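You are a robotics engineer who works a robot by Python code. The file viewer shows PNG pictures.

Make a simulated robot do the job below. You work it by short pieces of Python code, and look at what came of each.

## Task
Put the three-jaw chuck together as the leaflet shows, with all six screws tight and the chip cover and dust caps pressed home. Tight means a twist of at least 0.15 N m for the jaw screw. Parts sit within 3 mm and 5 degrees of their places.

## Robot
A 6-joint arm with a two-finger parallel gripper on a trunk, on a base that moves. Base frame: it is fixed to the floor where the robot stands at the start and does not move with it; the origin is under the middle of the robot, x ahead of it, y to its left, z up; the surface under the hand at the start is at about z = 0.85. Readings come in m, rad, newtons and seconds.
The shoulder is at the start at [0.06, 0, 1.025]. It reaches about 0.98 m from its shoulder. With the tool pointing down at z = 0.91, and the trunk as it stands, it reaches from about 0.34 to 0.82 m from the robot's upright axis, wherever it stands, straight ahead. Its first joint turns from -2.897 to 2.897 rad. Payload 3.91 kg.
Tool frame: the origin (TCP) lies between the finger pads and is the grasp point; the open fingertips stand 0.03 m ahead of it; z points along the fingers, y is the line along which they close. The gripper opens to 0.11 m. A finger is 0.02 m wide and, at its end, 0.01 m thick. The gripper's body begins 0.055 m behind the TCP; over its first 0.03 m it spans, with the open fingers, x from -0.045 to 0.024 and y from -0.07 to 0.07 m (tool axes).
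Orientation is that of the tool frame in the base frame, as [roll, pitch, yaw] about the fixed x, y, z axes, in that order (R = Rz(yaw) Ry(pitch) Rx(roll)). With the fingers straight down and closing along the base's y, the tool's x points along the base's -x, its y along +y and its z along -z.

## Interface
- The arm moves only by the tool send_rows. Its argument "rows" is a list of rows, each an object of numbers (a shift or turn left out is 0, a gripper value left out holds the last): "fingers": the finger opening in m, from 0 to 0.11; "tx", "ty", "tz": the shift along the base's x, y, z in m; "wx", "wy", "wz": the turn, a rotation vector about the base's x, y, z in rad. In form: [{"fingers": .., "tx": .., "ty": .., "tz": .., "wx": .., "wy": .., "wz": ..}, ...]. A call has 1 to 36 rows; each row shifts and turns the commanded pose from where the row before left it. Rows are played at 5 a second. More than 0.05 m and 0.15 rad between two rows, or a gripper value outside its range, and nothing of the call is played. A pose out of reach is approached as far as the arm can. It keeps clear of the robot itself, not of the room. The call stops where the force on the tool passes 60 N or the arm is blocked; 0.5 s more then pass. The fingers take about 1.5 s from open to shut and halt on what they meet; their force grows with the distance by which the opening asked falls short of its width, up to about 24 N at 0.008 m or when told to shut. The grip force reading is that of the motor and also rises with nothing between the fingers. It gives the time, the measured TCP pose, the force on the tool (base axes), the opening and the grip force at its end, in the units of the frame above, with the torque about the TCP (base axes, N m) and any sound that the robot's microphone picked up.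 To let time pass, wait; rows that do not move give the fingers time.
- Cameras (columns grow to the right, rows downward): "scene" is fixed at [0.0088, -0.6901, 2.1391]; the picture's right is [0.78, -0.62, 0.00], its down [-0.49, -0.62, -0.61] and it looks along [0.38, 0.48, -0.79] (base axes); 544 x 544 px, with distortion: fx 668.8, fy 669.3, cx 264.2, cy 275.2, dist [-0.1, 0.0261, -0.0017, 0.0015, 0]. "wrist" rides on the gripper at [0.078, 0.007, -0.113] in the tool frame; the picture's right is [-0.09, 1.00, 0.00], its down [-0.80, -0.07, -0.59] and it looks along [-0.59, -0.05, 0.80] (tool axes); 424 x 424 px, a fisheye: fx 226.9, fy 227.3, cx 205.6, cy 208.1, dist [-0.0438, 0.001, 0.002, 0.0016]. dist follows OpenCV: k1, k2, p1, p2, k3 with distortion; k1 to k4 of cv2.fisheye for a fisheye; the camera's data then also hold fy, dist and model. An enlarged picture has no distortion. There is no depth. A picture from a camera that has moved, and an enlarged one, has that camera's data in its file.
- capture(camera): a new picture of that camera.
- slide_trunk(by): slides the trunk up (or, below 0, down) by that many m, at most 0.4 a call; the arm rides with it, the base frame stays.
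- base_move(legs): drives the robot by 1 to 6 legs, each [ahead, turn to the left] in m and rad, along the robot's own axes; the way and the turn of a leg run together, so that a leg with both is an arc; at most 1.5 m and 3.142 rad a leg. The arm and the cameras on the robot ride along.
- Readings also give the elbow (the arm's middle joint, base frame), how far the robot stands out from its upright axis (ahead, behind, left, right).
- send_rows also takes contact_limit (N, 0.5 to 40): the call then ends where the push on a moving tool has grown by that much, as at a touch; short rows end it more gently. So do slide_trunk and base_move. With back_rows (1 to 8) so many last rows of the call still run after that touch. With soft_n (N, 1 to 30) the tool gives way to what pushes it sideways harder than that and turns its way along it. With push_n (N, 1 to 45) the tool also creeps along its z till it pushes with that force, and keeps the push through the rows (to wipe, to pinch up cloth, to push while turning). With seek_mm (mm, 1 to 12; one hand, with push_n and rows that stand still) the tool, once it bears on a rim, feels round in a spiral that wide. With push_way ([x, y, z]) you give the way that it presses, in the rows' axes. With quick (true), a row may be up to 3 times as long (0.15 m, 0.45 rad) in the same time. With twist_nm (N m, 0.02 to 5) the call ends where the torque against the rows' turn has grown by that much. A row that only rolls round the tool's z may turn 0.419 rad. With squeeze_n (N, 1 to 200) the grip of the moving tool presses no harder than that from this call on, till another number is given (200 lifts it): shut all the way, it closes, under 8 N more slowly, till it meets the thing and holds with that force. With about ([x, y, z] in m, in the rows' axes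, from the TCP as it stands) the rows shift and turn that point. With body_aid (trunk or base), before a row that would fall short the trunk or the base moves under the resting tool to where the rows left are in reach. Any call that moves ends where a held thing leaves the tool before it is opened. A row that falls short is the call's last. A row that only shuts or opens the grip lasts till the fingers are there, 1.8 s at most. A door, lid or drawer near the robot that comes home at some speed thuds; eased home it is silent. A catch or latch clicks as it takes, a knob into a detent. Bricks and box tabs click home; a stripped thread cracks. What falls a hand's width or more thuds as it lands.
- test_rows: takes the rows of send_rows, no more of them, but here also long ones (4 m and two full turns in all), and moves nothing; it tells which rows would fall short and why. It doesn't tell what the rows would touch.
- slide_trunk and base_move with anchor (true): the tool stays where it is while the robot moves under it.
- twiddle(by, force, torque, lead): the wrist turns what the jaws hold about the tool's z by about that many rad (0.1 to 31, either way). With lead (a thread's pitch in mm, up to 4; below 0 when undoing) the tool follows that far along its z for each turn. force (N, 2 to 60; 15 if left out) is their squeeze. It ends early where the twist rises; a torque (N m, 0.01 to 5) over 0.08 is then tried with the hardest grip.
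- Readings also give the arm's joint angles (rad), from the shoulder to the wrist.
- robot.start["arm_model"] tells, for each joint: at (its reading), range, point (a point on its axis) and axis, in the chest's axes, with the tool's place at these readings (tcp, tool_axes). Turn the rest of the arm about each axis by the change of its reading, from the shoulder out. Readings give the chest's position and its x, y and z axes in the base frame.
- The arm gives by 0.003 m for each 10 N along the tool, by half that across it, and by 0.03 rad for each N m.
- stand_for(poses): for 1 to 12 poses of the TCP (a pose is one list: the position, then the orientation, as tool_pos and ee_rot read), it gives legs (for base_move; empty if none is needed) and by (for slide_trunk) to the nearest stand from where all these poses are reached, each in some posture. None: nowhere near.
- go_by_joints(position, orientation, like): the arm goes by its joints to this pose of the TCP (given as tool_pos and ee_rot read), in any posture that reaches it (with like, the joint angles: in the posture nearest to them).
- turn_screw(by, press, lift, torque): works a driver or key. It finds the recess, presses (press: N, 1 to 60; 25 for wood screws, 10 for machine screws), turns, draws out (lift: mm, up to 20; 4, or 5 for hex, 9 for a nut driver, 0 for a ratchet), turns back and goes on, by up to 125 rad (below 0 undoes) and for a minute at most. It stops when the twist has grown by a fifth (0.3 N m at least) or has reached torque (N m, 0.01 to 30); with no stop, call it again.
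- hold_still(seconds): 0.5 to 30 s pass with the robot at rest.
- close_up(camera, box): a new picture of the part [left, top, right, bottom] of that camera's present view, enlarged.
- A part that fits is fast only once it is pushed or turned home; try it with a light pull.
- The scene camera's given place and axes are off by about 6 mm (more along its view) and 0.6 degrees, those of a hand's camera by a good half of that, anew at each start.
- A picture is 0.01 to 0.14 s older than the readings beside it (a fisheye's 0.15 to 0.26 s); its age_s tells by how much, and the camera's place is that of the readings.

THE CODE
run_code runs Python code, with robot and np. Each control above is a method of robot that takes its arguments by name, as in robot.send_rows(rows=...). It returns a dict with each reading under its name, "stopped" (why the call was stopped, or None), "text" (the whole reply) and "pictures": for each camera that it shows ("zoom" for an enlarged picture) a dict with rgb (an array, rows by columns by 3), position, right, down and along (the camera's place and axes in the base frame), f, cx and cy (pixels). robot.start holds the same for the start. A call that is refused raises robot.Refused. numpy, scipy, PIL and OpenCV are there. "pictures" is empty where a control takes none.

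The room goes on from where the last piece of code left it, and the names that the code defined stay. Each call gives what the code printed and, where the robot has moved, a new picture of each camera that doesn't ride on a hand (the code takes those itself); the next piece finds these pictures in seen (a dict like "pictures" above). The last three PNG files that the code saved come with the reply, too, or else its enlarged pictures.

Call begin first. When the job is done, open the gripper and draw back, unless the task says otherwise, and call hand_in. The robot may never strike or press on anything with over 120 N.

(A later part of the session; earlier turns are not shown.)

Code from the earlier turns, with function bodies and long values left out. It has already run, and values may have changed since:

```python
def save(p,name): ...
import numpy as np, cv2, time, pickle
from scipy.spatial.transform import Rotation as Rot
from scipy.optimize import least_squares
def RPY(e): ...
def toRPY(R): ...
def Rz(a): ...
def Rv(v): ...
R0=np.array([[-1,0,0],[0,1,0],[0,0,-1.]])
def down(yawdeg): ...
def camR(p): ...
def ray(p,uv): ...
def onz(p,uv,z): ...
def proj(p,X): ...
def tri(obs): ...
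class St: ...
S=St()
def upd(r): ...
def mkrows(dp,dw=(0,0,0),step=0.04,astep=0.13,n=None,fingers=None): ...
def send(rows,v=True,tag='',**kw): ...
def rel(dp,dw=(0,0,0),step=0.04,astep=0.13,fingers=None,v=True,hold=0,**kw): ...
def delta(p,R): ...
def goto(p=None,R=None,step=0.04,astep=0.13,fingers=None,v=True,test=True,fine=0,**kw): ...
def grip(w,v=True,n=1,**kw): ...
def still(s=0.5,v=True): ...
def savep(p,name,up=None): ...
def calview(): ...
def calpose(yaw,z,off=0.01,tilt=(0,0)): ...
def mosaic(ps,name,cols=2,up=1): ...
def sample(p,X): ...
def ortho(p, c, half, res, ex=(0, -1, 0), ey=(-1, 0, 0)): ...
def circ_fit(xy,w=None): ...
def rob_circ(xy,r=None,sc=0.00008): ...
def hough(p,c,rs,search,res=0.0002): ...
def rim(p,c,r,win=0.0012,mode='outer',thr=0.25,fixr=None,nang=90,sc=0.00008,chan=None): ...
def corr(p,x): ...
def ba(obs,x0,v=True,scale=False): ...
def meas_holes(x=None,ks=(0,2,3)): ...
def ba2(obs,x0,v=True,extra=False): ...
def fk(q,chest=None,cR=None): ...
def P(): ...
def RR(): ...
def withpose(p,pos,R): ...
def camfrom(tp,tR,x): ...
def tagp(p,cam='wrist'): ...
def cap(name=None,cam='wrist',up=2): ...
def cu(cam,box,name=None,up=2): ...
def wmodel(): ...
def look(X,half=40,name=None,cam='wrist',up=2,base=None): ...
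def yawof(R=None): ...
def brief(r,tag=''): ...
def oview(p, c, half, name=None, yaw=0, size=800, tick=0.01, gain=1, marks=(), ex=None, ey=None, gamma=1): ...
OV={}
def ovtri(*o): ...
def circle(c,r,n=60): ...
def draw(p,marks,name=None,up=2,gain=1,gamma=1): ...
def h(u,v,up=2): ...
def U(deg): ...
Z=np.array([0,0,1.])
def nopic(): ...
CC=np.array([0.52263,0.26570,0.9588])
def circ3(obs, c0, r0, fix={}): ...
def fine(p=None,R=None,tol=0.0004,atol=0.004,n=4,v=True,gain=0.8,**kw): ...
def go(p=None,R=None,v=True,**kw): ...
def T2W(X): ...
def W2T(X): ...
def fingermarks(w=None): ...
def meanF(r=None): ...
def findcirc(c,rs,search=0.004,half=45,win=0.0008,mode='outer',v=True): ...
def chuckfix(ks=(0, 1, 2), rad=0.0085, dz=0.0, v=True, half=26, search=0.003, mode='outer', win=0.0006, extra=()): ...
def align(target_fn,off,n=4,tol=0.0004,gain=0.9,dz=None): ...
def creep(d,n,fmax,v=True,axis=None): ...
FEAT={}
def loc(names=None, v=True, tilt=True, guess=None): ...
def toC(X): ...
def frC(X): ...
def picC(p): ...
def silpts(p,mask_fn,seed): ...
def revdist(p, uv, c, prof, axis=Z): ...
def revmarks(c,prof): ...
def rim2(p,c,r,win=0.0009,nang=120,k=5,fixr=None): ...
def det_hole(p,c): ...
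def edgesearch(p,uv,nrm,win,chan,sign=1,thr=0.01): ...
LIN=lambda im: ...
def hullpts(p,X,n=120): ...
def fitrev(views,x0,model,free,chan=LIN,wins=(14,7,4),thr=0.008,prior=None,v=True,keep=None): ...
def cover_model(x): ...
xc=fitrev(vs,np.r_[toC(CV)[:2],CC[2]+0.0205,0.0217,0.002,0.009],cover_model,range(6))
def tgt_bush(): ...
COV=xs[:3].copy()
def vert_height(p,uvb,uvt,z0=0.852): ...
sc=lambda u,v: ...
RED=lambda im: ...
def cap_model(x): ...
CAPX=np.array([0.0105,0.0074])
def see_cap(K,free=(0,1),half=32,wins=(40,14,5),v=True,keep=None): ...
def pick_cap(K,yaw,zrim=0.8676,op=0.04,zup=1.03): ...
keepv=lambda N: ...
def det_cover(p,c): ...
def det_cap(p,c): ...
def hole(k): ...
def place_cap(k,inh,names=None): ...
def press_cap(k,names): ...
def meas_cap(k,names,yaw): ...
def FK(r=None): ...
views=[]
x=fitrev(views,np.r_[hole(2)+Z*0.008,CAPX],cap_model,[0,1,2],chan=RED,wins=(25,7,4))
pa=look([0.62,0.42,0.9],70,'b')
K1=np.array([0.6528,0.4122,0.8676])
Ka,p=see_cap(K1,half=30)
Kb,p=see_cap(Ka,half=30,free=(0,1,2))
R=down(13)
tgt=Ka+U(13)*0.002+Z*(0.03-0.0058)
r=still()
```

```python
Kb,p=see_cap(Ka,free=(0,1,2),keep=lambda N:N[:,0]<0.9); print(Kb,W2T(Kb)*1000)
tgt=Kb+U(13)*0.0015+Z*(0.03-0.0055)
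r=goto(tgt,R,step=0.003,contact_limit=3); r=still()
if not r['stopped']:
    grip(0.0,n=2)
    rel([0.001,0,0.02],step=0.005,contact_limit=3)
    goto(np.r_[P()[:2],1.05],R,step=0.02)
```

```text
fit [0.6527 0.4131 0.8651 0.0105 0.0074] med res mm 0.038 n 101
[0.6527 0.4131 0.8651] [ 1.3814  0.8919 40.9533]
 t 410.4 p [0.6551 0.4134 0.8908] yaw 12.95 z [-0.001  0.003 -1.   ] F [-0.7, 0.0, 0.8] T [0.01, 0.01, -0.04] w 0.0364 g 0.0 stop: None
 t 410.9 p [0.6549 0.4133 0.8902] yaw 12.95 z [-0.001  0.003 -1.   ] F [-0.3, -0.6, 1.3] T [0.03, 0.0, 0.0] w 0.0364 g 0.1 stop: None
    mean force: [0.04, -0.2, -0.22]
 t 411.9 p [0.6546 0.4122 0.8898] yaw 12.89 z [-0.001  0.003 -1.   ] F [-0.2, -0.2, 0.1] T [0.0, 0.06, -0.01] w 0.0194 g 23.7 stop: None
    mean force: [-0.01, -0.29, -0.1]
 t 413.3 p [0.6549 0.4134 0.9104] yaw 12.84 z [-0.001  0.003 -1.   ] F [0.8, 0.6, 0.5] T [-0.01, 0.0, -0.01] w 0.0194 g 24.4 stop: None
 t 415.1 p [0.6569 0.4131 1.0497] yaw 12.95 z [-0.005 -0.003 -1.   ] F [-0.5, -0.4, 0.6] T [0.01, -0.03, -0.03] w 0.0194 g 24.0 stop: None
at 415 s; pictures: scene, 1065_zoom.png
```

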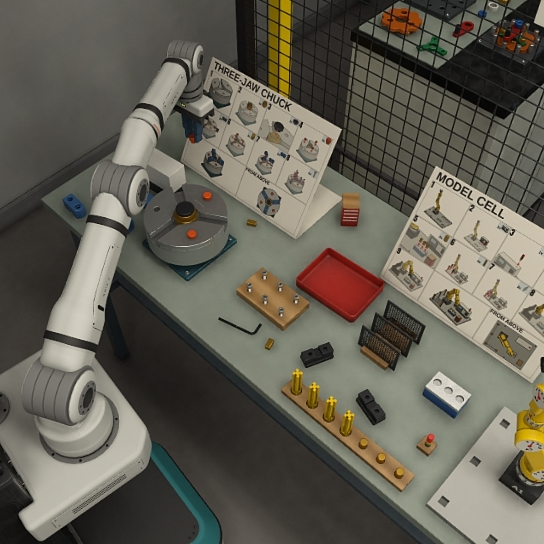

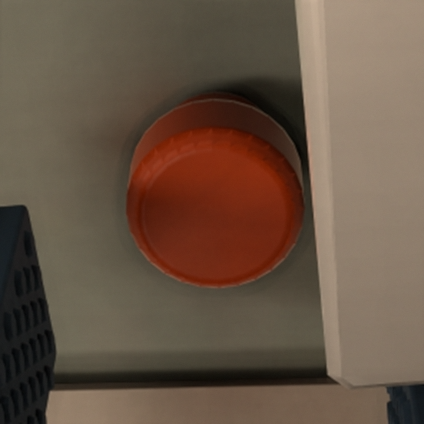

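```python
goto([0.58,0.36,1.07],down(60),v=False)
goto(hole(1)+Z*0.10,down(127),v=False)
go(hole(1)+S.dch+Z*(0.041+0.018),down(127))
K3,p=see_cap(T2W([0.0018,0,0.0247]),keep=keepv); K4,p=see_cap(K3,free=(0,1,2),keep=keepv)
print('in hand',W2T(K3)*1000,'free',W2T(K4)*1000)
draw(p,revmarks(*cap_model(np.r_[K4,CAPX])),'b');
inh=(W2T(K4)+W2T(K3))/2
assert 0.0235<W2T(K4)[2]<0.026
loc()
FEAT['c0']['c']
place_cap(1,inh,['c2','c0','cover'])
```

```text
fine 3 p [0.4782 0.324  1.0173] err mm [-1.01  0.63 -0.46] mrad [ 2.2 -2.7  0.5]
fit [0.4791 0.323  0.9926 0.0105 0.0074] med res mm 0.070 n 86
fit [0.479  0.323  0.9926 0.0105 0.0074] med res mm 0.072 n 86
in hand [ 1.3463 -0.0163 24.7001] free [ 1.3413 -0.0059 24.7238]
  loc d [-0.01 -0.22  0.69] rot [-0.  -0.   1.3] res 0.01 [('cover', 21.9, 1.0), ('c0', 10.5, 1.0), ('c2', 10.5, 1.0)]
  loc d [-0.01 -0.21  0.69] rot [-0.  -0.   1.3] res 0.01 [('c2', 10.5, 1.0), ('c0', 10.5, 1.0), ('cover', 21.9, 1.0)]
  loc d [-0.04 -0.65  1.03] rot [ 0.  -0.1  1.1] res 0.02 [('c2', 10.5, 1.0), ('c0', 10.5, 1.0), ('cover', 21.9, 1.0)]
  align d mm [-1.04  0.21  0.  ] gap 3.7
  loc d [-0.79 -1.95  2.57] rot [-0.1  0.1  8.7] res 0.13 [('c2', 10.5, 1.0), ('c0', 10.5, 1.0), ('cover', 21.9, 1.0)]
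  align d mm [-1.45 -0.84  0.  ] gap 1.3
  loc d [ 0.03 -0.55  0.44] rot [-0.  -0.   1.5] res 0.02 [('c2', 10.5, 1.0), ('c0', 10.5, 1.0), ('cover', 21.9, 1.0)]
  align d mm [0.5  1.35 0.  ] gap 4.2
  loc d [-0.25 -0.27 -0.1 ] rot [-0.   0.  -1.4] res 0.01 [('c0', 10.5, 1.0), ('cover', 21.9, 1.0)]
  align d mm [1.03 0.33 0.  ] gap 3.9
touch at 0.9994 seat at 0.9914
   p [0.477  0.3239 1.0031] F [-0.07 -0.01 -0.4 ] w 0.0194 []
   p [0.4773 0.3241 1.0025] F [ 0.03 -0.12 -0.2 ] w 0.0194 []
   p [0.4772 0.324  1.0008] F [-0.24  0.13 -0.17] w 0.0194 []
   p [0.4766 0.3229 0.9995] F [0.16 0.01 0.44] w 0.0194 []
   p [0.4771 0.3232 0.9984] F [0.18 0.1  0.22] w 0.0194 []
   p [0.4771 0.3232 0.9984] F [-0.16  0.21  0.55] w 0.0194 []
   p [0.4778 0.3238 0.997 ] F [-0.23  0.69  1.57] w 0.0194 []
   p [0.4773 0.3241 0.9955] F [ 0.27  0.13 -0.03] w 0.0194 []
   p [0.4772 0.3238 0.9951] F [1.11 1.45 0.45] w 0.0194 []
   p [0.4772 0.3233 0.9931] F [ 0.38  0.71 -0.01] w 0.0194 []
   p [0.4773 0.3234 0.9934] F [0.35 0.5  0.13] w 0.0194 []
   p [0.4767 0.3236 0.9914] F [-0.51  0.07  0.15] w 0.0194 []
   p [0.4776 0.3236 0.9915] F [ 0.08 -0.27  0.38] w 0.0194 []
   p [0.4771 0.324  0.9916] F [-0.34 -0.21  2.93] w 0.0194 []
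  loc d [-0.5  -0.44  0.53] rot [ 0.  -0.  -0.5] res 0.01 [('c0', 10.5, 1.0), ('cover', 21.9, 1.0)]
fit [0.478  0.3229 0.9669 0.0105 0.0074] med res mm 0.040 n 86
cap rel hole [-0.3075  0.2338  7.6003]
at 440 s; pictures: scene, b.png, a.png
```

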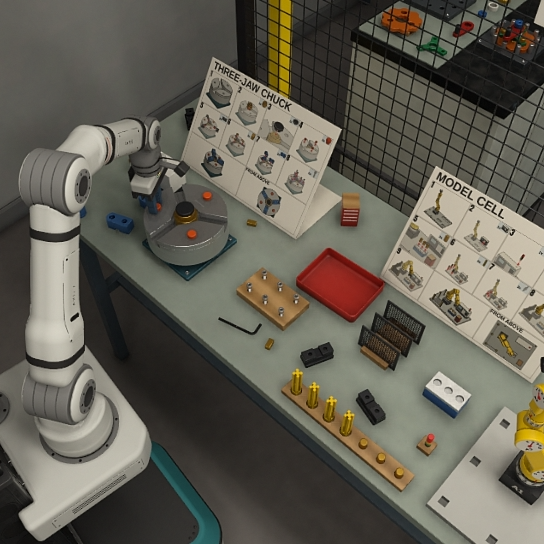

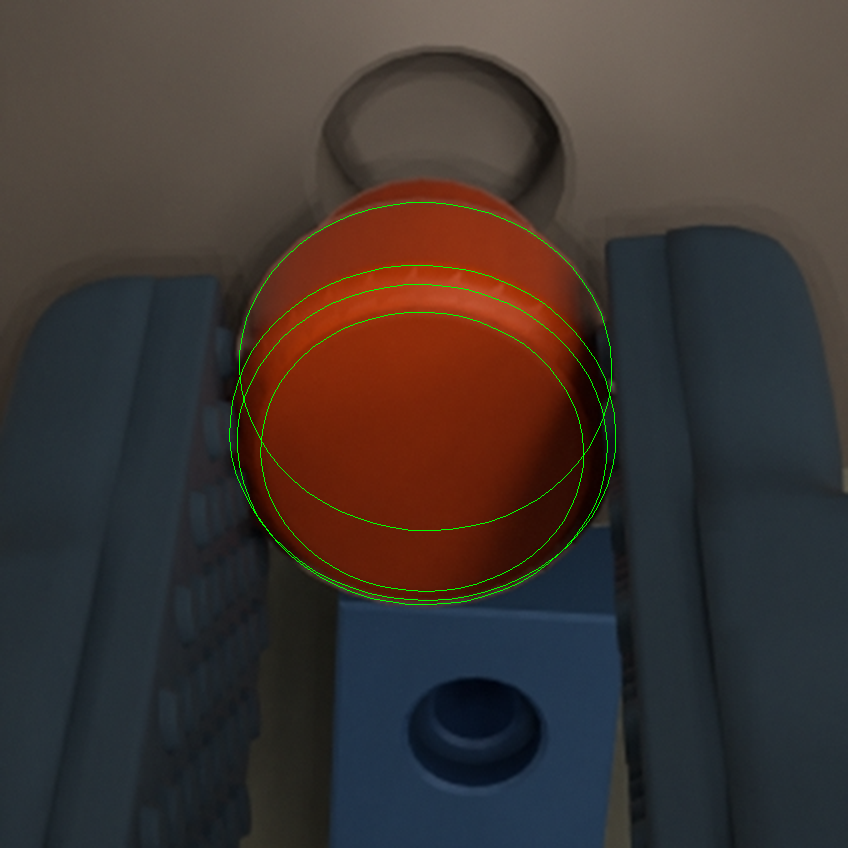

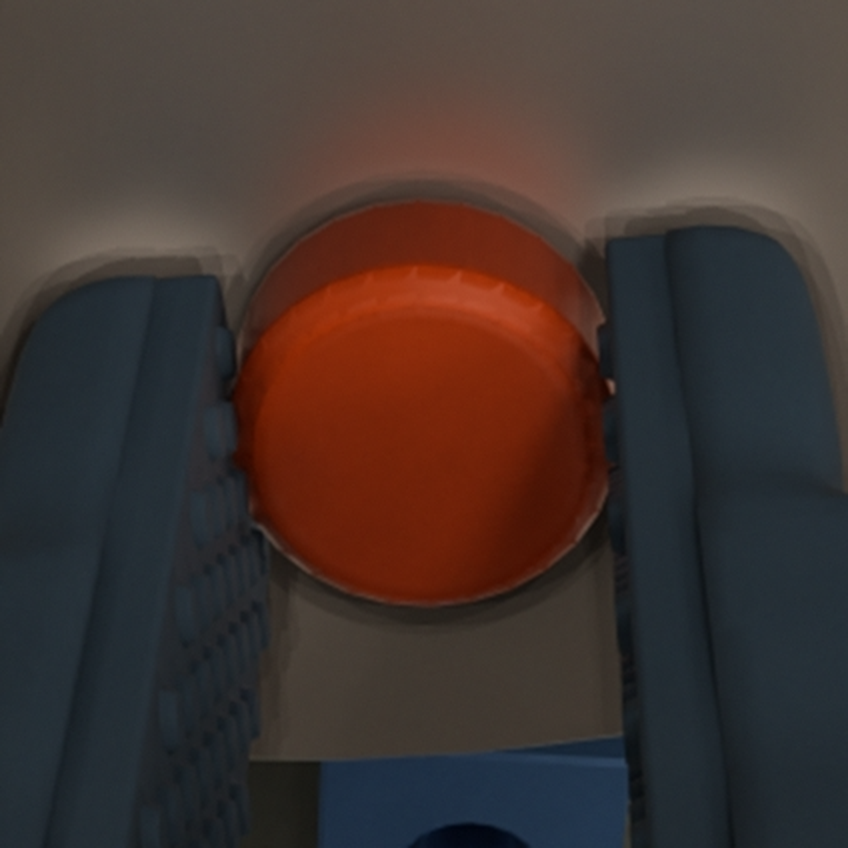

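```python
s=open('lib6.py').read().replace("np.hypot(uv[0]-206,uv[1]-208)>215","np.hypot(uv[0]-206,uv[1]-208)>205")
open('lib6.py','w').write(s)
import re
src=s[s.index('def loc('):s.index('S.dch=np.array')]; exec(src)
press_cap(1,['c2','c0','cover'])
del FEAT['h1']
VW=[]
for pos,yaw in [(CC+U(127)*0.02+Z*0.075,127),(CC+U(67)*0.02+Z*0.075,67),(CC+U(7)*0.06+Z*0.085,7),(CC+U(7)*0.0+Z*0.07,7),(CC+U(-53)*0.02+Z*0.075,-53),(CC+U(-113)*0.02+Z*0.075,-113)]:
    goto(pos,down(yaw),v=False); still(v=False); loc()
    VW.append(dict(caps=[picC(look(hole(k)+Z*0.008,28)) for k in range(3)],cov=picC(look(COV,45)),w=picC(cap())))
for k in range(3):
    x=fitrev([v['caps'][k] for v in VW],np.r_[hole(k)+Z*0.008,CAPX],cap_model,[0,1,2],chan=RED,wins=(25,7,4)); print('cap rel hole',(x[:3]-hole(k))*1000)
    FEAT['c%d'%k]=dict(c=x[:3].copy(),r=0.0105,det=det_cap,sd=0.00012)
x=fitrev([v['cov'] for v in VW],np.r_[COV,xc[3:]],cover_model,[0,1,2]); print((x[:3]-CC)*1000); FEAT['cover']['c']=x[:3].copy()
savep(VW[3]['w'],'a.png',2)
```

```text
p [0.4777 0.324  0.9925] F [0.23 0.39 6.54] w 0.0194 ['heard: snap']
   p [0.4776 0.3244 0.9918] F [1.56 1.82 9.16] w 0.0194 []
 t 442.1 p [0.4775 0.3243 0.9919] yaw 127.08 z [ 0.002  0.001 -1.   ] F [1.4, 3.0, 0.6] T [0.0, 0.02, -0.02] w 0.0194 g 23.6 stop: None
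 t 442.9 p [0.4774 0.3237 0.9918] yaw 127.03 z [-0.003 -0.004 -1.   ] F [-0.8, 0.0, -0.2] T [0.01, -0.02, 0.01] w 0.0342 g 0.0 stop: None
    mean force: [0.91, 1.09, 0.57]
  loc d [-0.15 -0.49  0.38] rot [-0. -0.  1.] res 0.02 [('c2', 10.5, 1.0), ('c0', 10.5, 1.0), ('cover', 21.9, 1.0)]
 t 446.9 p [0.4789 0.3215 1.0004] yaw 126.97 z [-0.003 -0.004 -1.   ] F [0.5, -0.1, 1.5] T [0.01, 0.03, -0.02] w 0.0 g 16.9 stop: stopped in row 7: the force on the tool changed by as much as was asked; the commanded pose now lies on the row's line, as far along as the tool got
    stopped in row 7: the force on the tool changed by as much as was asked; the commanded pose now lies on the row's line, as far along as the tool got
   p [0.4786 0.3221 1.0005] F [ 1.38 -1.51  5.43] w 0.0 []
   p [0.4788 0.3219 1.0003] F [ 1.05 -2.25 11.16] w 0.0 []
   p [0.4784 0.3224 1.0005] F [-0.22 -0.65 15.14] w 0.0 []
   p [0.4781 0.3224 1.0007] F [-0.35 -0.89 22.  ] w 0.0 []
   p [0.4781 0.3225 0.9999] F [-0.31 -1.19 25.73] w 0.0 []
  loc d [0.49 0.46 1.25] rot [ 0.  -0.1  1.7] res 0.02 [('cover', 21.9, 1.0), ('c0', 10.5, 1.0), ('c2', 10.5, 1.0)]
  loc d [-0.23  0.22  1.18] rot [ 0.  -0.1  2.3] res 0.04 [('cover', 21.9, 1.0), ('c0', 10.5, 1.0), ('c2', 10.5, 1.0)]
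  loc d [ 0.31 -0.13  0.16] rot [-0.  -0.   1.5] res 0.04 [('cover', 21.9, 1.0), ('c0', 10.5, 1.0), ('c2', 10.5, 1.0)]
  loc d [0.06 0.56 0.48] rot [-0.1 -0.   3.8] res 0.05 [('cover', 21.9, 1.0), ('c0', 10.5, 1.0), ('c2', 10.5, 1.0)]
  loc d [ 0.71 -0.06  1.04] rot [-0.1  0.   1.7] res 0.02 [('cover', 21.9, 1.0), ('c0', 10.5, 1.0), ('c2', 10.5, 1.0)]
  loc d [ 0.69 -0.39  1.16] rot [-0.1  0.   1. ] res 0.05 [('cover', 21.9, 1.0), ('c0', 10.5, 1.0), ('c2', 10.5, 1.0)]
fit [0.5944 0.275  0.967  0.0105 0.0074] med res mm 0.050 n 702
cap rel hole [0.1851 0.0089 8.2174]
fit [0.4787 0.3233 0.9671 0.0105 0.0074] med res mm 0.055 n 720
cap rel hole [-0.0603  0.2806  8.3041]
fit [0.4947 0.199  0.967  0.0105 0.0074] med res mm 0.054 n 694
cap rel hole [-0.1955 -0.0466  8.1782]
fit [ 0.5236  0.2662  0.9769  0.0219 -0.0001  0.0064] med res mm 0.091 n 642
[ 0.9791  0.4938 18.0681]
at 468 s; pictures: scene, a.png
```

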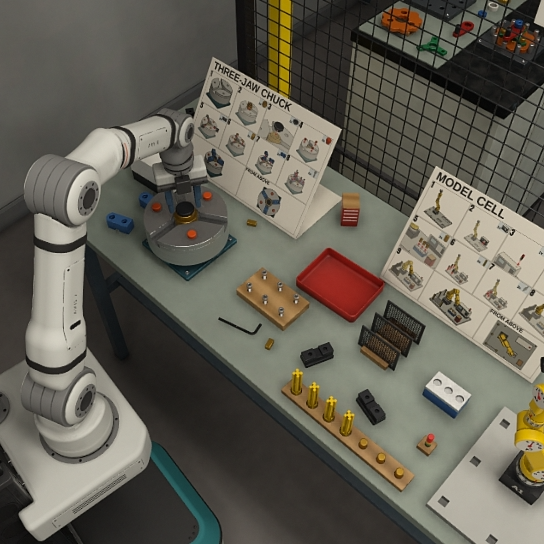

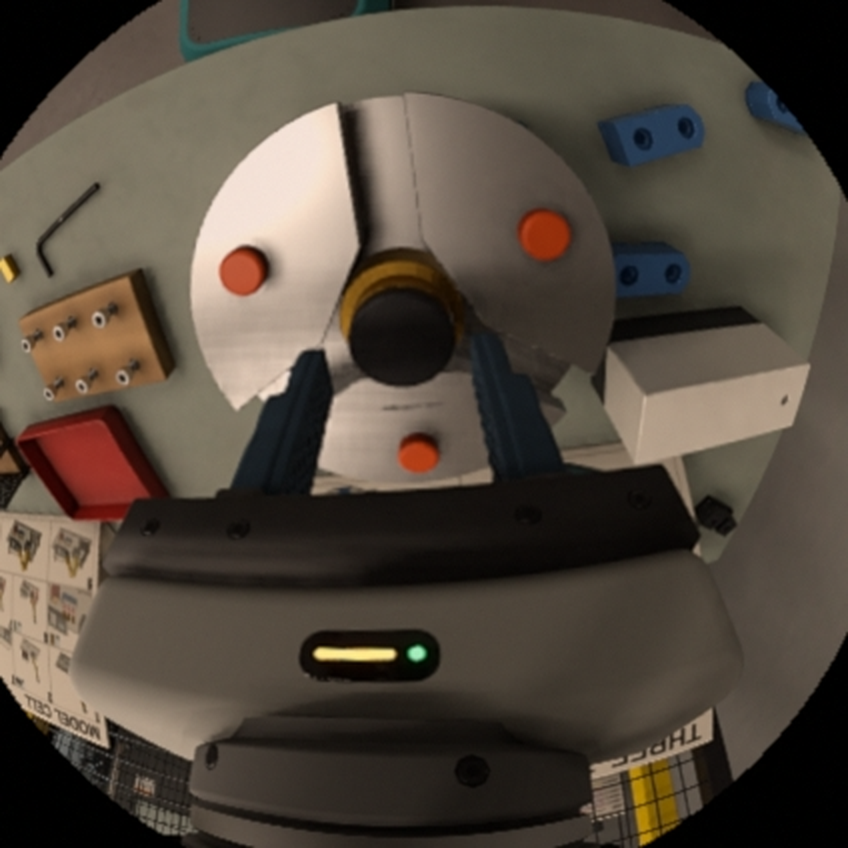

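```python
J0=np.array([0.56,-0.178,0.875])
goto(CC+[0.02,-0.05,0.10],down(-20),v=False)
goto([0.635,-0.18,1.06],down(0),v=False); goto([0.635,-0.185,0.995],down(0),v=False); r=still(); print(np.array(r['tool_pos'])-P())
pa=look(J0,48); oview(pa,J0,0.045,'a',gain=2,gamma=0.7)
goto([0.50,-0.17,1.03],down(-20),v=False); r=still()
pb=look(J0,36); draw(pb,[],'b',gain=2.5,gamma=0.7)
goto([0.56,-0.10,1.03],down(-90),v=False);goto([0.54,-0.10,0.97],down(-100),v=False); r=still()
pc=look(J0,45); draw(pc,[],'c',gain=2.5,gamma=0.7);
```

```text
t 474.9 p [ 0.6357 -0.1855  0.9955] yaw -0.16 z [-0.001 -0.004 -1.   ] F [1.3, 0.7, 1.0] T [0.01, 0.04, -0.04] w 0.0506 g 0.0 stop: None
    mean force: [-0.05, 0.29, -0.06]
[ 0.0015 -0.0001  0.0003]
 t 476.6 p [ 0.502  -0.1698  1.0303] yaw -19.81 z [ 0.007  0.003 -1.   ] F [-0.9, -0.6, -0.7] T [0.01, 0.01, -0.01] w 0.0506 g 0.0 stop: None
    mean force: [-0.13, -0.6, 0.15]
 t 480.3 p [ 0.539  -0.0969  0.9696] yaw -99.97 z [ 0.002  0.007 -1.   ] F [-0.4, -0.5, -0.6] T [0.01, -0.01, 0.01] w 0.0506 g 0.1 stop: None
    mean force: [0.5, 0.03, -0.34]
at 480 s; pictures: scene, a.png, b.png, c.png
```

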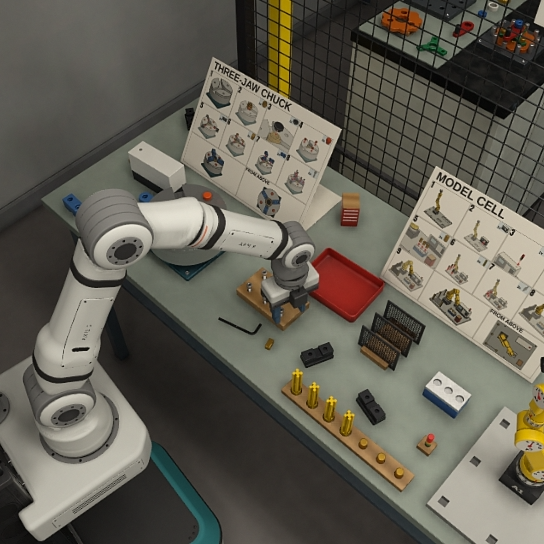

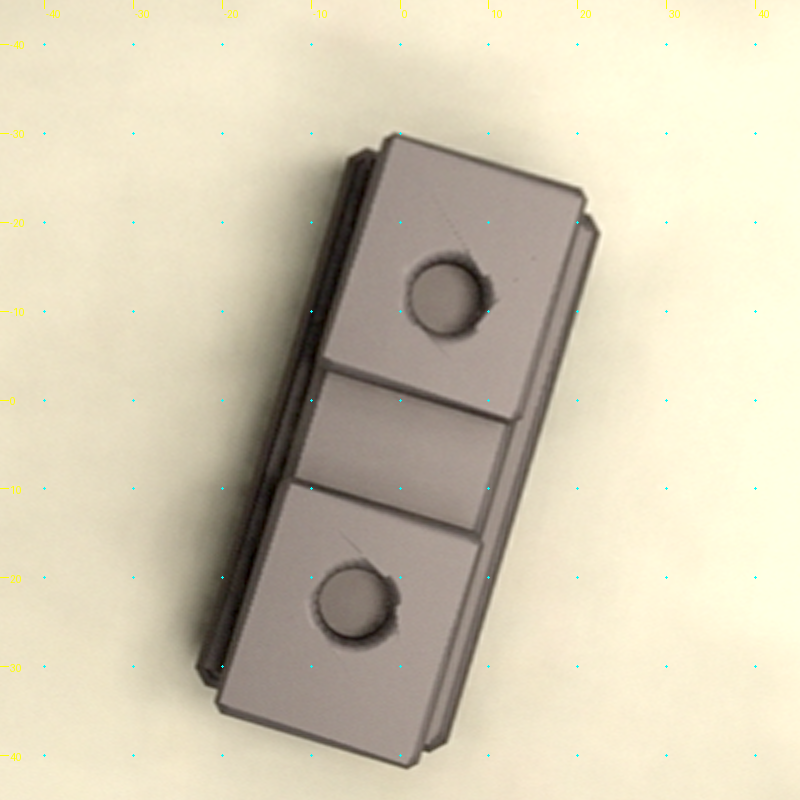

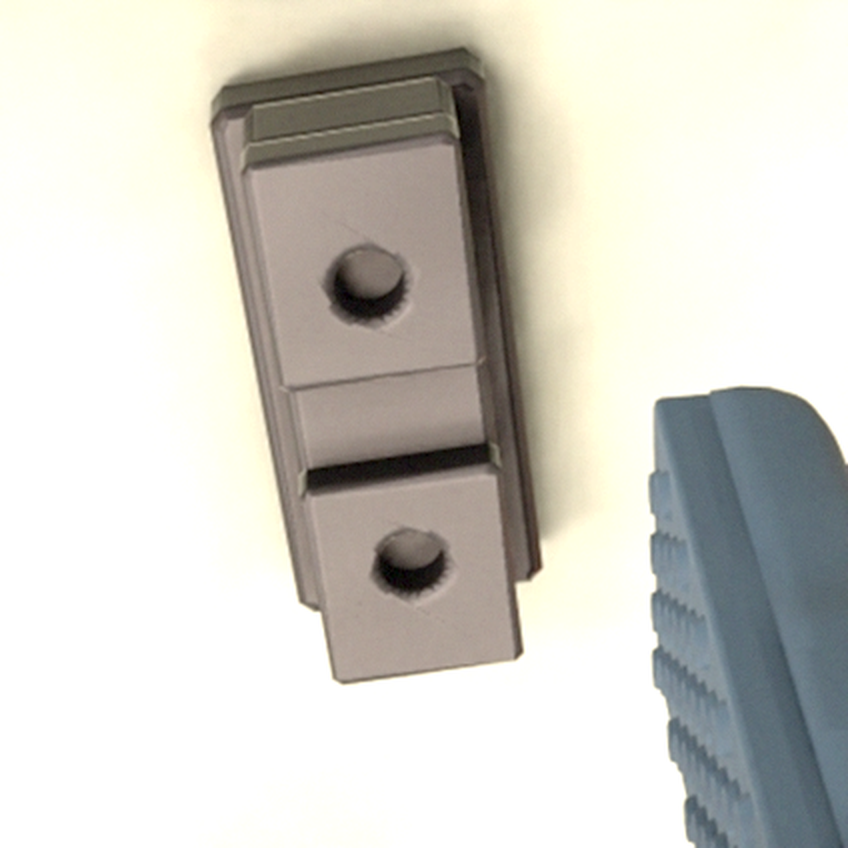

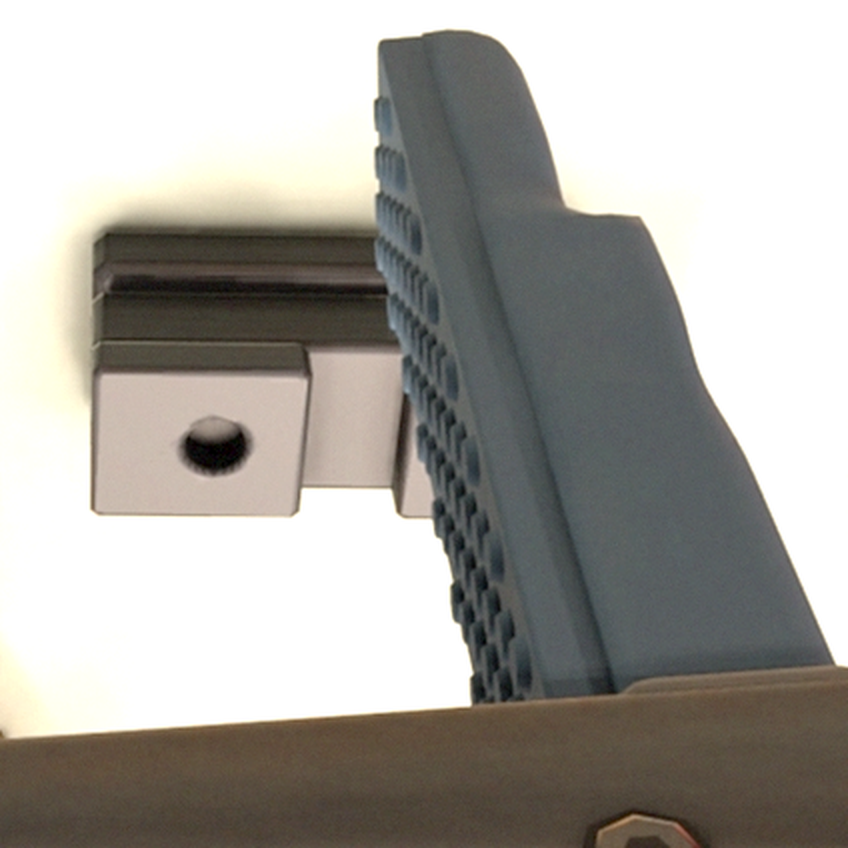

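```python
lib=r'''
def cbox(x0,x1,w,z0,z1,c=0.0008):
    V=[]
    for sx,x in((1,x0),(-1,x1)):
        for sy,y in((1,-w/2),(-1,w/2)):
            for sz,z in((1,z0),(-1,z1)):
                V+=[(x,y+sy*c,z+sz*c),(x+sx*c,y,z+sz*c),(x+sx*c,y+sy*c,z)]
    return np.array(V)
def poseR(x): return Rz(x[3])@Rot.from_euler('y',x[4]).as_matrix()@Rot.from_euler('x',x[5]).as_matrix()
def placed(x,pieces): R=poseR(x); return [x[:3]+V@R.T for V in pieces]
def hand_occl(p):
    w=p.get('w',S.last['gripper_width']); out=[]
    for s in(1,-1):
        for (za,zb,th) in((-0.06,0.008,0.02),(0,0.0305,0.0115)):
            V=np.array([(x,s*(w/2-0.0003+y),z) for x in(-0.0105,0.0105) for y in(0,th) for z in(za,zb)])
            out.append(V)
    out.append(np.array([(x,y,z) for x in(-0.045,0.026) for y in(-0.08,0.08) for z in(-0.053,-0.062)]))
    Rc=Rv(S.he[3:]); q=withpose(p,S.he[:3],Rc)
    return [cv2.convexHull(proj(q,V).astype(np.float32)) for V in out]
def fitbody(views,x0,model,free,chan=LIN,wins=(14,7,4),thr=0.006,v=True,sign=1,prior=None,occ3=(),name=None,gain=2,gamma=0.7,spacing=6,margin=5):
    x=np.array(x0,float); xp=x.copy(); free=list(free)
    for win in wins:
        obs=[]
        for p in views:
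            PV=placed(x,model(x)); UV=[proj(p,V).astype(np.float32) for V in PV]
            HI=[cv2.convexHull(u,returnPoints=False)[:,0] for u in UV]; HH=[u[i].reshape(-1,1,2) for u,i in zip(UV,HI)]
            OC=hand_occl(p)+[cv2.convexHull(proj(p,V).astype(np.float32)) for V in occ3]
            Q=[];N=[];ID=[]
            for k,(u,hi) in enumerate(zip(UV,HI)):
                cen=u[hi].mean(0)
                for a,b in zip(hi,np.roll(hi,-1)):
                    e=u[b]-u[a]; L=np.linalg.norm(e)
                    if L<spacing: continue
                    n=np.array([e[1],-e[0]])/L
                    if n@(u[a]-cen)<0: n=-n
                    for t in (np.arange(int(L/spacing))+0.5)/int(L/spacing):
                        q=u[a]+t*e; qo=q+n*1.0
                        if any(cv2.pointPolygonTest(H,(float(qo[0]),float(qo[1])),False)>0 or cv2.pointPolygonTest(H,(float(q[0]+n[0]*win*.6),float(q[1]+n[1]*win*.6)),False)>0 for j,H in enumerate(HH) if j!=k): continue
                        if any(cv2.pointPolygonTest(H,(float(q[0]),float(q[1])),True)>-margin for H in OC): continue
                        Q.append(q);N.append(n);ID.append((k,a,b))
            if not Q: continue
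            Q=np.array(Q,float);N=np.array(N,float);ID=np.array(ID)
            E,ok=edgesearch(p,Q,N,win,chan,sign,thr)
            if ok.sum(): obs.append((p,np.atleast_2d(ray(p,E[ok])),ID[ok],E[ok]))
        def f(y):
            xx=x.copy(); xx[free]=y; PV=np.array(placed(xx,model(xx)),dtype=object) if False else placed(xx,model(xx)); res=[]
            for p,D,ID,E in obs:
                A=np.array([PV[k][a] for k,a,b in ID])-p['position']; B=np.array([PV[k][b] for k,a,b in ID])-p['position']
                n=np.cross(A,B); n/=np.linalg.norm(n,axis=1)[:,None]
                res.append((n*D).sum(1)*np.linalg.norm(A,axis=1)/0.00012)
            if prior: res.append(np.array([(xx[k]-xp[k])/sd for k,sd in prior.items()]))
            return np.concatenate(res)
        sc=np.array([1e-3 if k not in(3,4,5) else 0.03 for k in free])
        s=least_squares(f,x[free],loss='cauchy',x_scale=sc); x[free]=s.x
    S.fitres=0.12*np.median(np.abs(s.fun)); S.fitn=len(s.fun)
    if v: print('fit',x[:3],'ypr',np.degrees(x[3:6]).round(2),(x[6:]*1000).round(2),'med res mm %.3f'%S.fitres,'n',len(s.fun))
    if name:
        ims=[]
        for p,D,ID,E in obs:
            up=2 if len(obs)==1 else 1
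            im=draw(p,[],up=up,gain=gain,gamma=gamma).copy()
            for V in placed(x,model(x)):
                H=cv2.convexHull(((proj(p,V)+.5)*up-.5).astype(np.float32)); cv2.polylines(im,[np.round(H*16).astype(np.int32)],True,(0,200,0),1,cv2.LINE_AA,4)
            for e in E: cv2.circle(im,tuple(np.round((e+.5)*up-.5).astype(int)),1,(255,0,0),-1)
            ims.append(im)
        mosaic(ims,name,cols=1 if len(ims)==1 else 2)
    return x
def bj_model(x):
    # origin: centre of the underside; x[6:]: L, Wn, Wf, H, Hf, slot width, slot depth
    L,Wn,Wf,H,Hf,ws,ds=x[6:13]
    return [cbox(-L/2,L/2,Wf,0,Hf,0.0012),cbox(-L/2,L/2,Wn,Hf-0.002,H-ds),cbox(-L/2,-ws/2,Wn,H-ds-0.002,H),cbox(ws/2,L/2,Wn,H-ds-0.002,H)]
_tagp=tagp
def tagp(p,cam='wrist'):
    p=dict(p); p['tp']=P(); p['tR']=RR(); p['nom']=(p['position'],camR(p)); p['q']=S.last['joint angles']; p['w']=S.last['gripper_width']
    if cam=='wrist': p=withpose(p,*camfrom(p['tp'],p['tR'],S.he))
    return p
'''
open('lib8.py','w').write(lib); exec(lib)
h1=OV['a']['to'](447,298); h2=OV['a']['to'](354,603)
c=(h1+h2)/2; yaw=np.arctan2(*(h1-h2)[[1,0]]); print(c,np.degrees(yaw),np.linalg.norm(h1-h2))
x0=np.r_[c[:2],0.851,yaw,0,0,0.068,0.0235,0.031,0.0245,0.010,0.013,0.006]
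xb=fitbody([pa,pb,pc],x0,bj_model,[0,1,2,3],name='m')
xb=fitbody([pa,pb,pc],xb,bj_model,[0,1,2,3,6,7,8,9,10],name='m',prior={10:0.002,9:0.002})
```

```text
[ 0.5543 -0.1781  0.875 ] -16.95740911127117 0.035872155810600485
fit [ 0.5537 -0.1786  0.8535] ypr [-16.55   0.     0.  ] [68.  23.5 31.  24.5 10.  13.   6. ] med res mm 0.425 n 305
fit [ 0.5538 -0.1788  0.8564] ypr [-16.64   0.     0.  ] [68.3  23.99 31.55 21.02  6.34 13.    6.  ] med res mm 0.072 n 305
at 480 s; pictures: m.png
```

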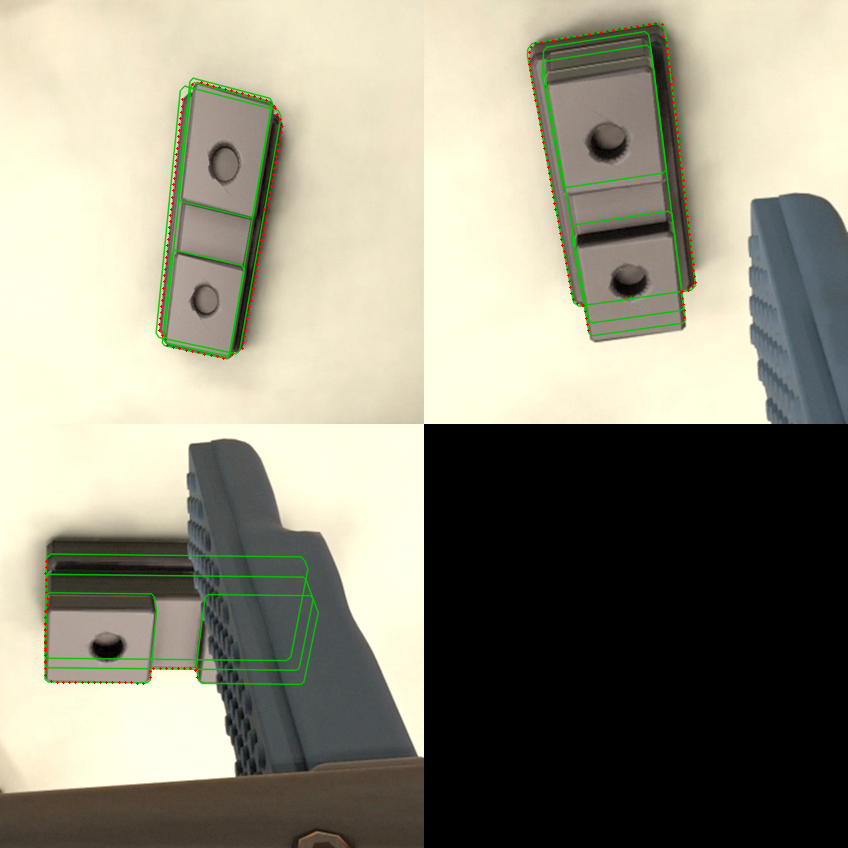

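```python
ya=np.degrees(xb[3]); JC=xb[:3].copy(); JC[2]=0.852
grip(0.1,v=False)
# side view from +y side, tilted
R=down(ya-90)@Rv([0,np.radians(-25),0])
goto(JC+U(ya+90)*0.10+Z*0.15,down(ya-90),v=False)
goto(JC+U(ya+90)*0.09+Z*0.10,R,v=False); r=still()
pd=look(JC+Z*0.012,48)
oview(pd,JC+U(ya+90)*0.0157+Z*0.012,0.04,'a',ex=U(ya+180),ey=-Z,tick=0.005,gain=3,gamma=0.7)
oview(pd,JC+U(ya+90)*0.012+Z*0.012,0.04,'b',ex=U(ya+180),ey=-Z,tick=0.005,gain=3,gamma=0.7)
print(pd['position']-JC)
oview(pb,JC+U(ya+180)*0.034+Z*0.012,0.025,'c',ex=U(ya-90),ey=-Z,tick=0.005,gain=3,gamma=0.7);
```

```text
t 483.8 p [ 0.5801 -0.0926  0.9529] yaw -106.86 z [-0.113 -0.399 -0.91 ] F [-0.2, -0.1, -0.2] T [-0.01, 0.03, 0.02] w 0.1 g 0.0 stop: None
    mean force: [0.17, 0.26, 0.51]
[0.0718 0.1982 0.1701]
at 484 s; pictures: scene, a.png, b.png, c.png
```

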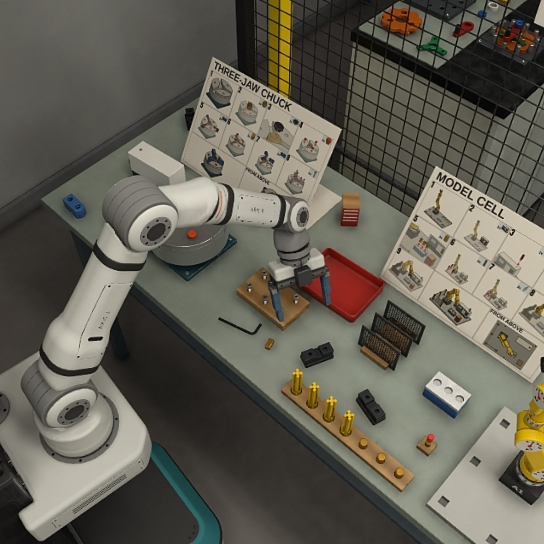

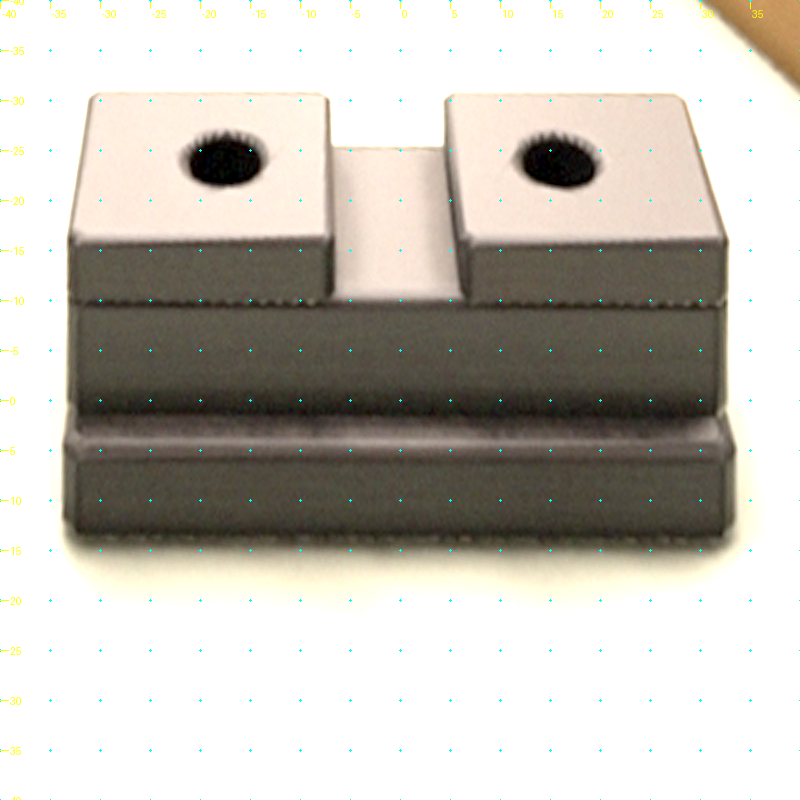

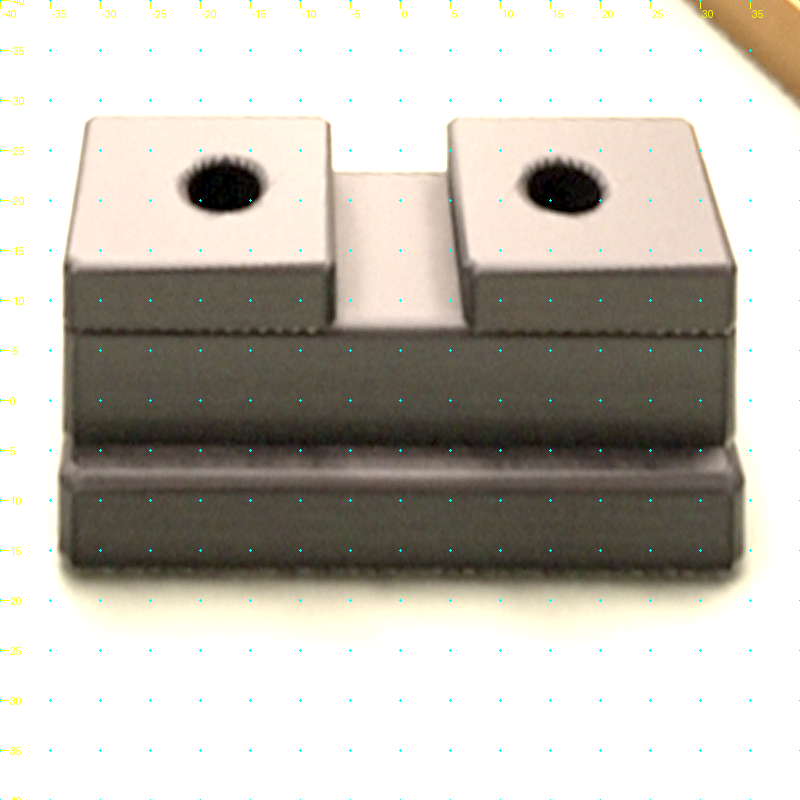

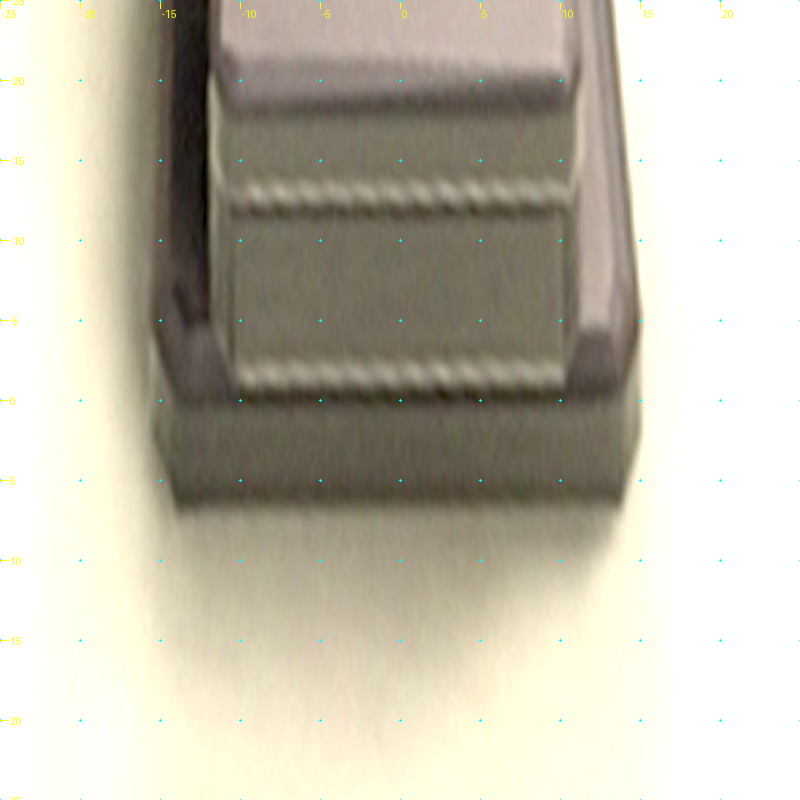

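```python
BJ=np.array([0.0678,0.0239,0.0315,0.028,0.010,0.013,0.0065])
lib=r'''
def bj_model(x):
    L,Wn,Wf,H,Hf,ws,ds=x[6:13]
    return [cbox(-L/2,L/2,Wf,0,Hf,0.0013),cbox(-L/2,L/2,Wn,Hf-0.002,H-ds,0.0010),cbox(-L/2,-ws/2,Wn,H-ds-0.002,H),cbox(ws/2,L/2,Wn,H-ds-0.002,H)]
def lookbody(x,pieces,pad=6):
    V=np.vstack(placed(x,pieces)); uv=proj(wmodel(),V); c=(uv.min(0)+uv.max(0))/2; half=int(np.ceil((uv.max(0)-uv.min(0)).max()/2+pad)); half=max(half,28)
    u=int(np.clip(round(c[0]),half,424-half)); v=int(np.clip(round(c[1]),half,424-half))
    return cu('wrist',[u-half,v-half,u+half,v+half])
'''
open('lib8.py','a').write(lib); exec(lib)
x0=np.r_[xb[:2],0.8495,xb[3],0,0,BJ]
for p in(pa,pb,pc,pd): fitbody([p],x0,bj_model,[0,1,2,3,8,9,10],prior={2:0.001,8:0.001,9:0.001,10:0.001})
goto(JC+U(ya+90)*0.06+Z*0.16,down(ya-60),v=False)
grip(0.045,v=False)
G=x0[:3]+U(ya)*0.020+Z*(0.0115+0.03)
goto(G+Z*0.11,down(ya),v=False)
go(G+Z*0.03,down(ya))
p=lookbody(x0,bj_model(x0)); x1=fitbody([p],x0,bj_model,[0,1,2,3],name='a',prior={2:0.002})
```

```text
fit [ 0.5543 -0.178   0.8494] ypr [-16.71   0.     0.  ] [67.8  23.9  31.85 28.03  9.9  13.    6.5 ] med res mm 0.004 n 114
fit [ 0.5556 -0.1795  0.85  ] ypr [-16.56   0.     0.  ] [67.8  23.9  31.84 28.11 10.09 13.    6.5 ] med res mm 0.006 n 144
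fit [ 0.5536 -0.1788  0.8495] ypr [-16.88   0.     0.  ] [67.8  23.9  34.31 28.16 10.12 13.    6.5 ] med res mm 0.070 n 105
fit [ 0.5538 -0.1788  0.8478] ypr [-16.97   0.     0.  ] [67.8  23.9  31.26 29.79 11.9  13.    6.5 ] med res mm 0.061 n 131
fine 3 p [ 0.573  -0.1845  0.9205] err mm [ 0.08  0.01 -0.52] mrad [-0.5 -1.3  0.4]
fit [ 0.5543 -0.179   0.8497] ypr [-16.52   0.     0.  ] [67.8 23.9 31.5 28.  10.  13.   6.5] med res mm 0.060 n 158
at 493 s; pictures: scene, a.png
```

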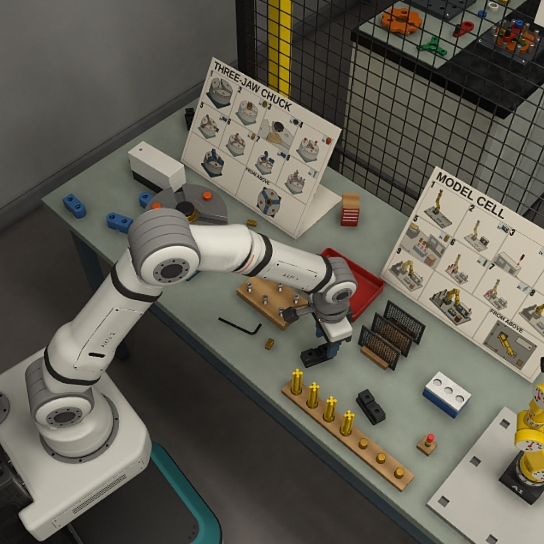

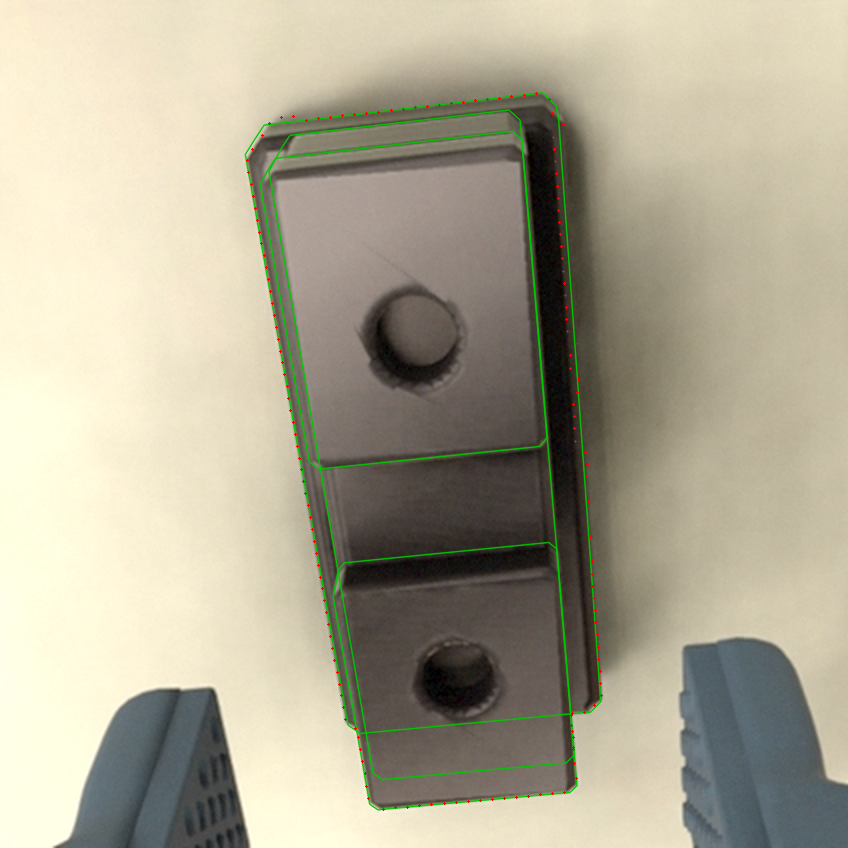

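```python
BJ[2]=0.0318; x1[6:]=BJ
lib=r'''
def toTool(x):
    return W2T(x[:3]), RR().T@poseR(x)
def fromTool(t,Rt,dims):
    R=RR()@Rt; e=Rot.from_matrix(R).as_euler('ZYX'); return np.r_[T2W(t),e,dims]
def inhand(t,Rt,dims,model,free=range(6),name=None,prior=None,**kw):
    x=fromTool(t,Rt,dims); p=lookbody(x,model(x)); x=fitbody([p],x,model,free,name=name,prior=prior or {2:0.001,4:0.05,5:0.01},**kw)
    t,Rt=toTool(x); print('  in hand mm',(t*1000).round(2),'rel ypr',np.degrees(Rot.from_matrix(R0@Rt).as_euler('ZYX')).round(2))
    return t,Rt,x
def grab(x,model,G,yaw,name='a',zup=1.03,**kw):
    R=down(yaw)
    r=goto(G,R,step=0.004,contact_limit=4,v=False)
    if r['stopped']: raise RuntimeError('touch')
    still(v=False); fine(G,R,n=2,atol=0.005)
    p=lookbody(x,model(x)); x2=fitbody([p],x,model,[0,1,2,3],prior={2:0.0005},name=name,**kw)
    if np.linalg.norm(x2[:2]-x[:2])>0.003 or S.fitres>0.2: raise RuntimeError('not where expected')
    grip(0.0,n=2)
    p=lookbody(x2,model(x2)); x3=fitbody([p],x2,model,[0,1,2,3],prior={2:0.0003},name=name,**kw)
    t,Rt=toTool(x3); print('  at grip mm',(t*1000).round(2),'rel ypr',np.degrees(Rot.from_matrix(R0@Rt).as_euler('ZYX')).round(2))
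    rel([0,0,0.012],step=0.003,v=False)
    goto(np.r_[P()[:2],zup],R,step=0.02,v=False); still()
    return t,Rt
'''
open('lib8.py','a').write(lib); exec(lib)
ya=np.degrees(x1[3]); G=x1[:3]+U(ya)*0.020+Z*(0.0115+0.03)
t,Rt=grab(x1,bj_model,G,ya)
t,Rt,x=inhand(t,Rt,BJ,bj_model,name='b')
```

```text
fine 1 p [ 0.5734 -0.1835  0.8901] err mm [-0.05  1.18 -1.07] mrad [0.2 0.6 0.4]
fit [ 0.5554 -0.1791  0.8471] ypr [-16.3   0.    0. ] [67.8 23.9 31.8 28.  10.  13.   6.5] med res mm 0.106 n 155
 t 498.1 p [ 0.5734 -0.1836  0.8897] yaw -16.50 z [-0.004 -0.004 -1.   ] F [-1.6, -0.8, 0.7] T [0.05, -0.01, 0.02] w 0.024 g 23.7 stop: None
    mean force: [-0.38, -0.5, 0.24]
fit [ 0.5557 -0.1791  0.847 ] ypr [-16.55   0.     0.  ] [67.8 23.9 31.8 28.  10.  13.   6.5] med res mm 0.063 n 108
  at grip mm [18.22 -0.55 42.81] rel ypr [-0.05 -0.16  0.27]
 t 501.6 p [ 0.5746 -0.1841  1.0303] yaw -16.49 z [-0.003 -0.006 -1.   ] F [-0.9, -0.1, -3.8] T [-0.02, -0.07, -0.01] w 0.024 g 24.4 stop: None
    mean force: [-0.28, -0.01, -3.99]
fit [ 0.5555 -0.1785  0.9895] ypr [-16.85   0.47  -0.7 ] [67.8 23.9 31.8 28.  10.  13.   6.5] med res mm 0.006 n 112
  in hand mm [19.82  0.21 40.91] rel ypr [-0.36  0.4  -0.35]
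at 502 s; pictures: scene, a.png, b.png
```

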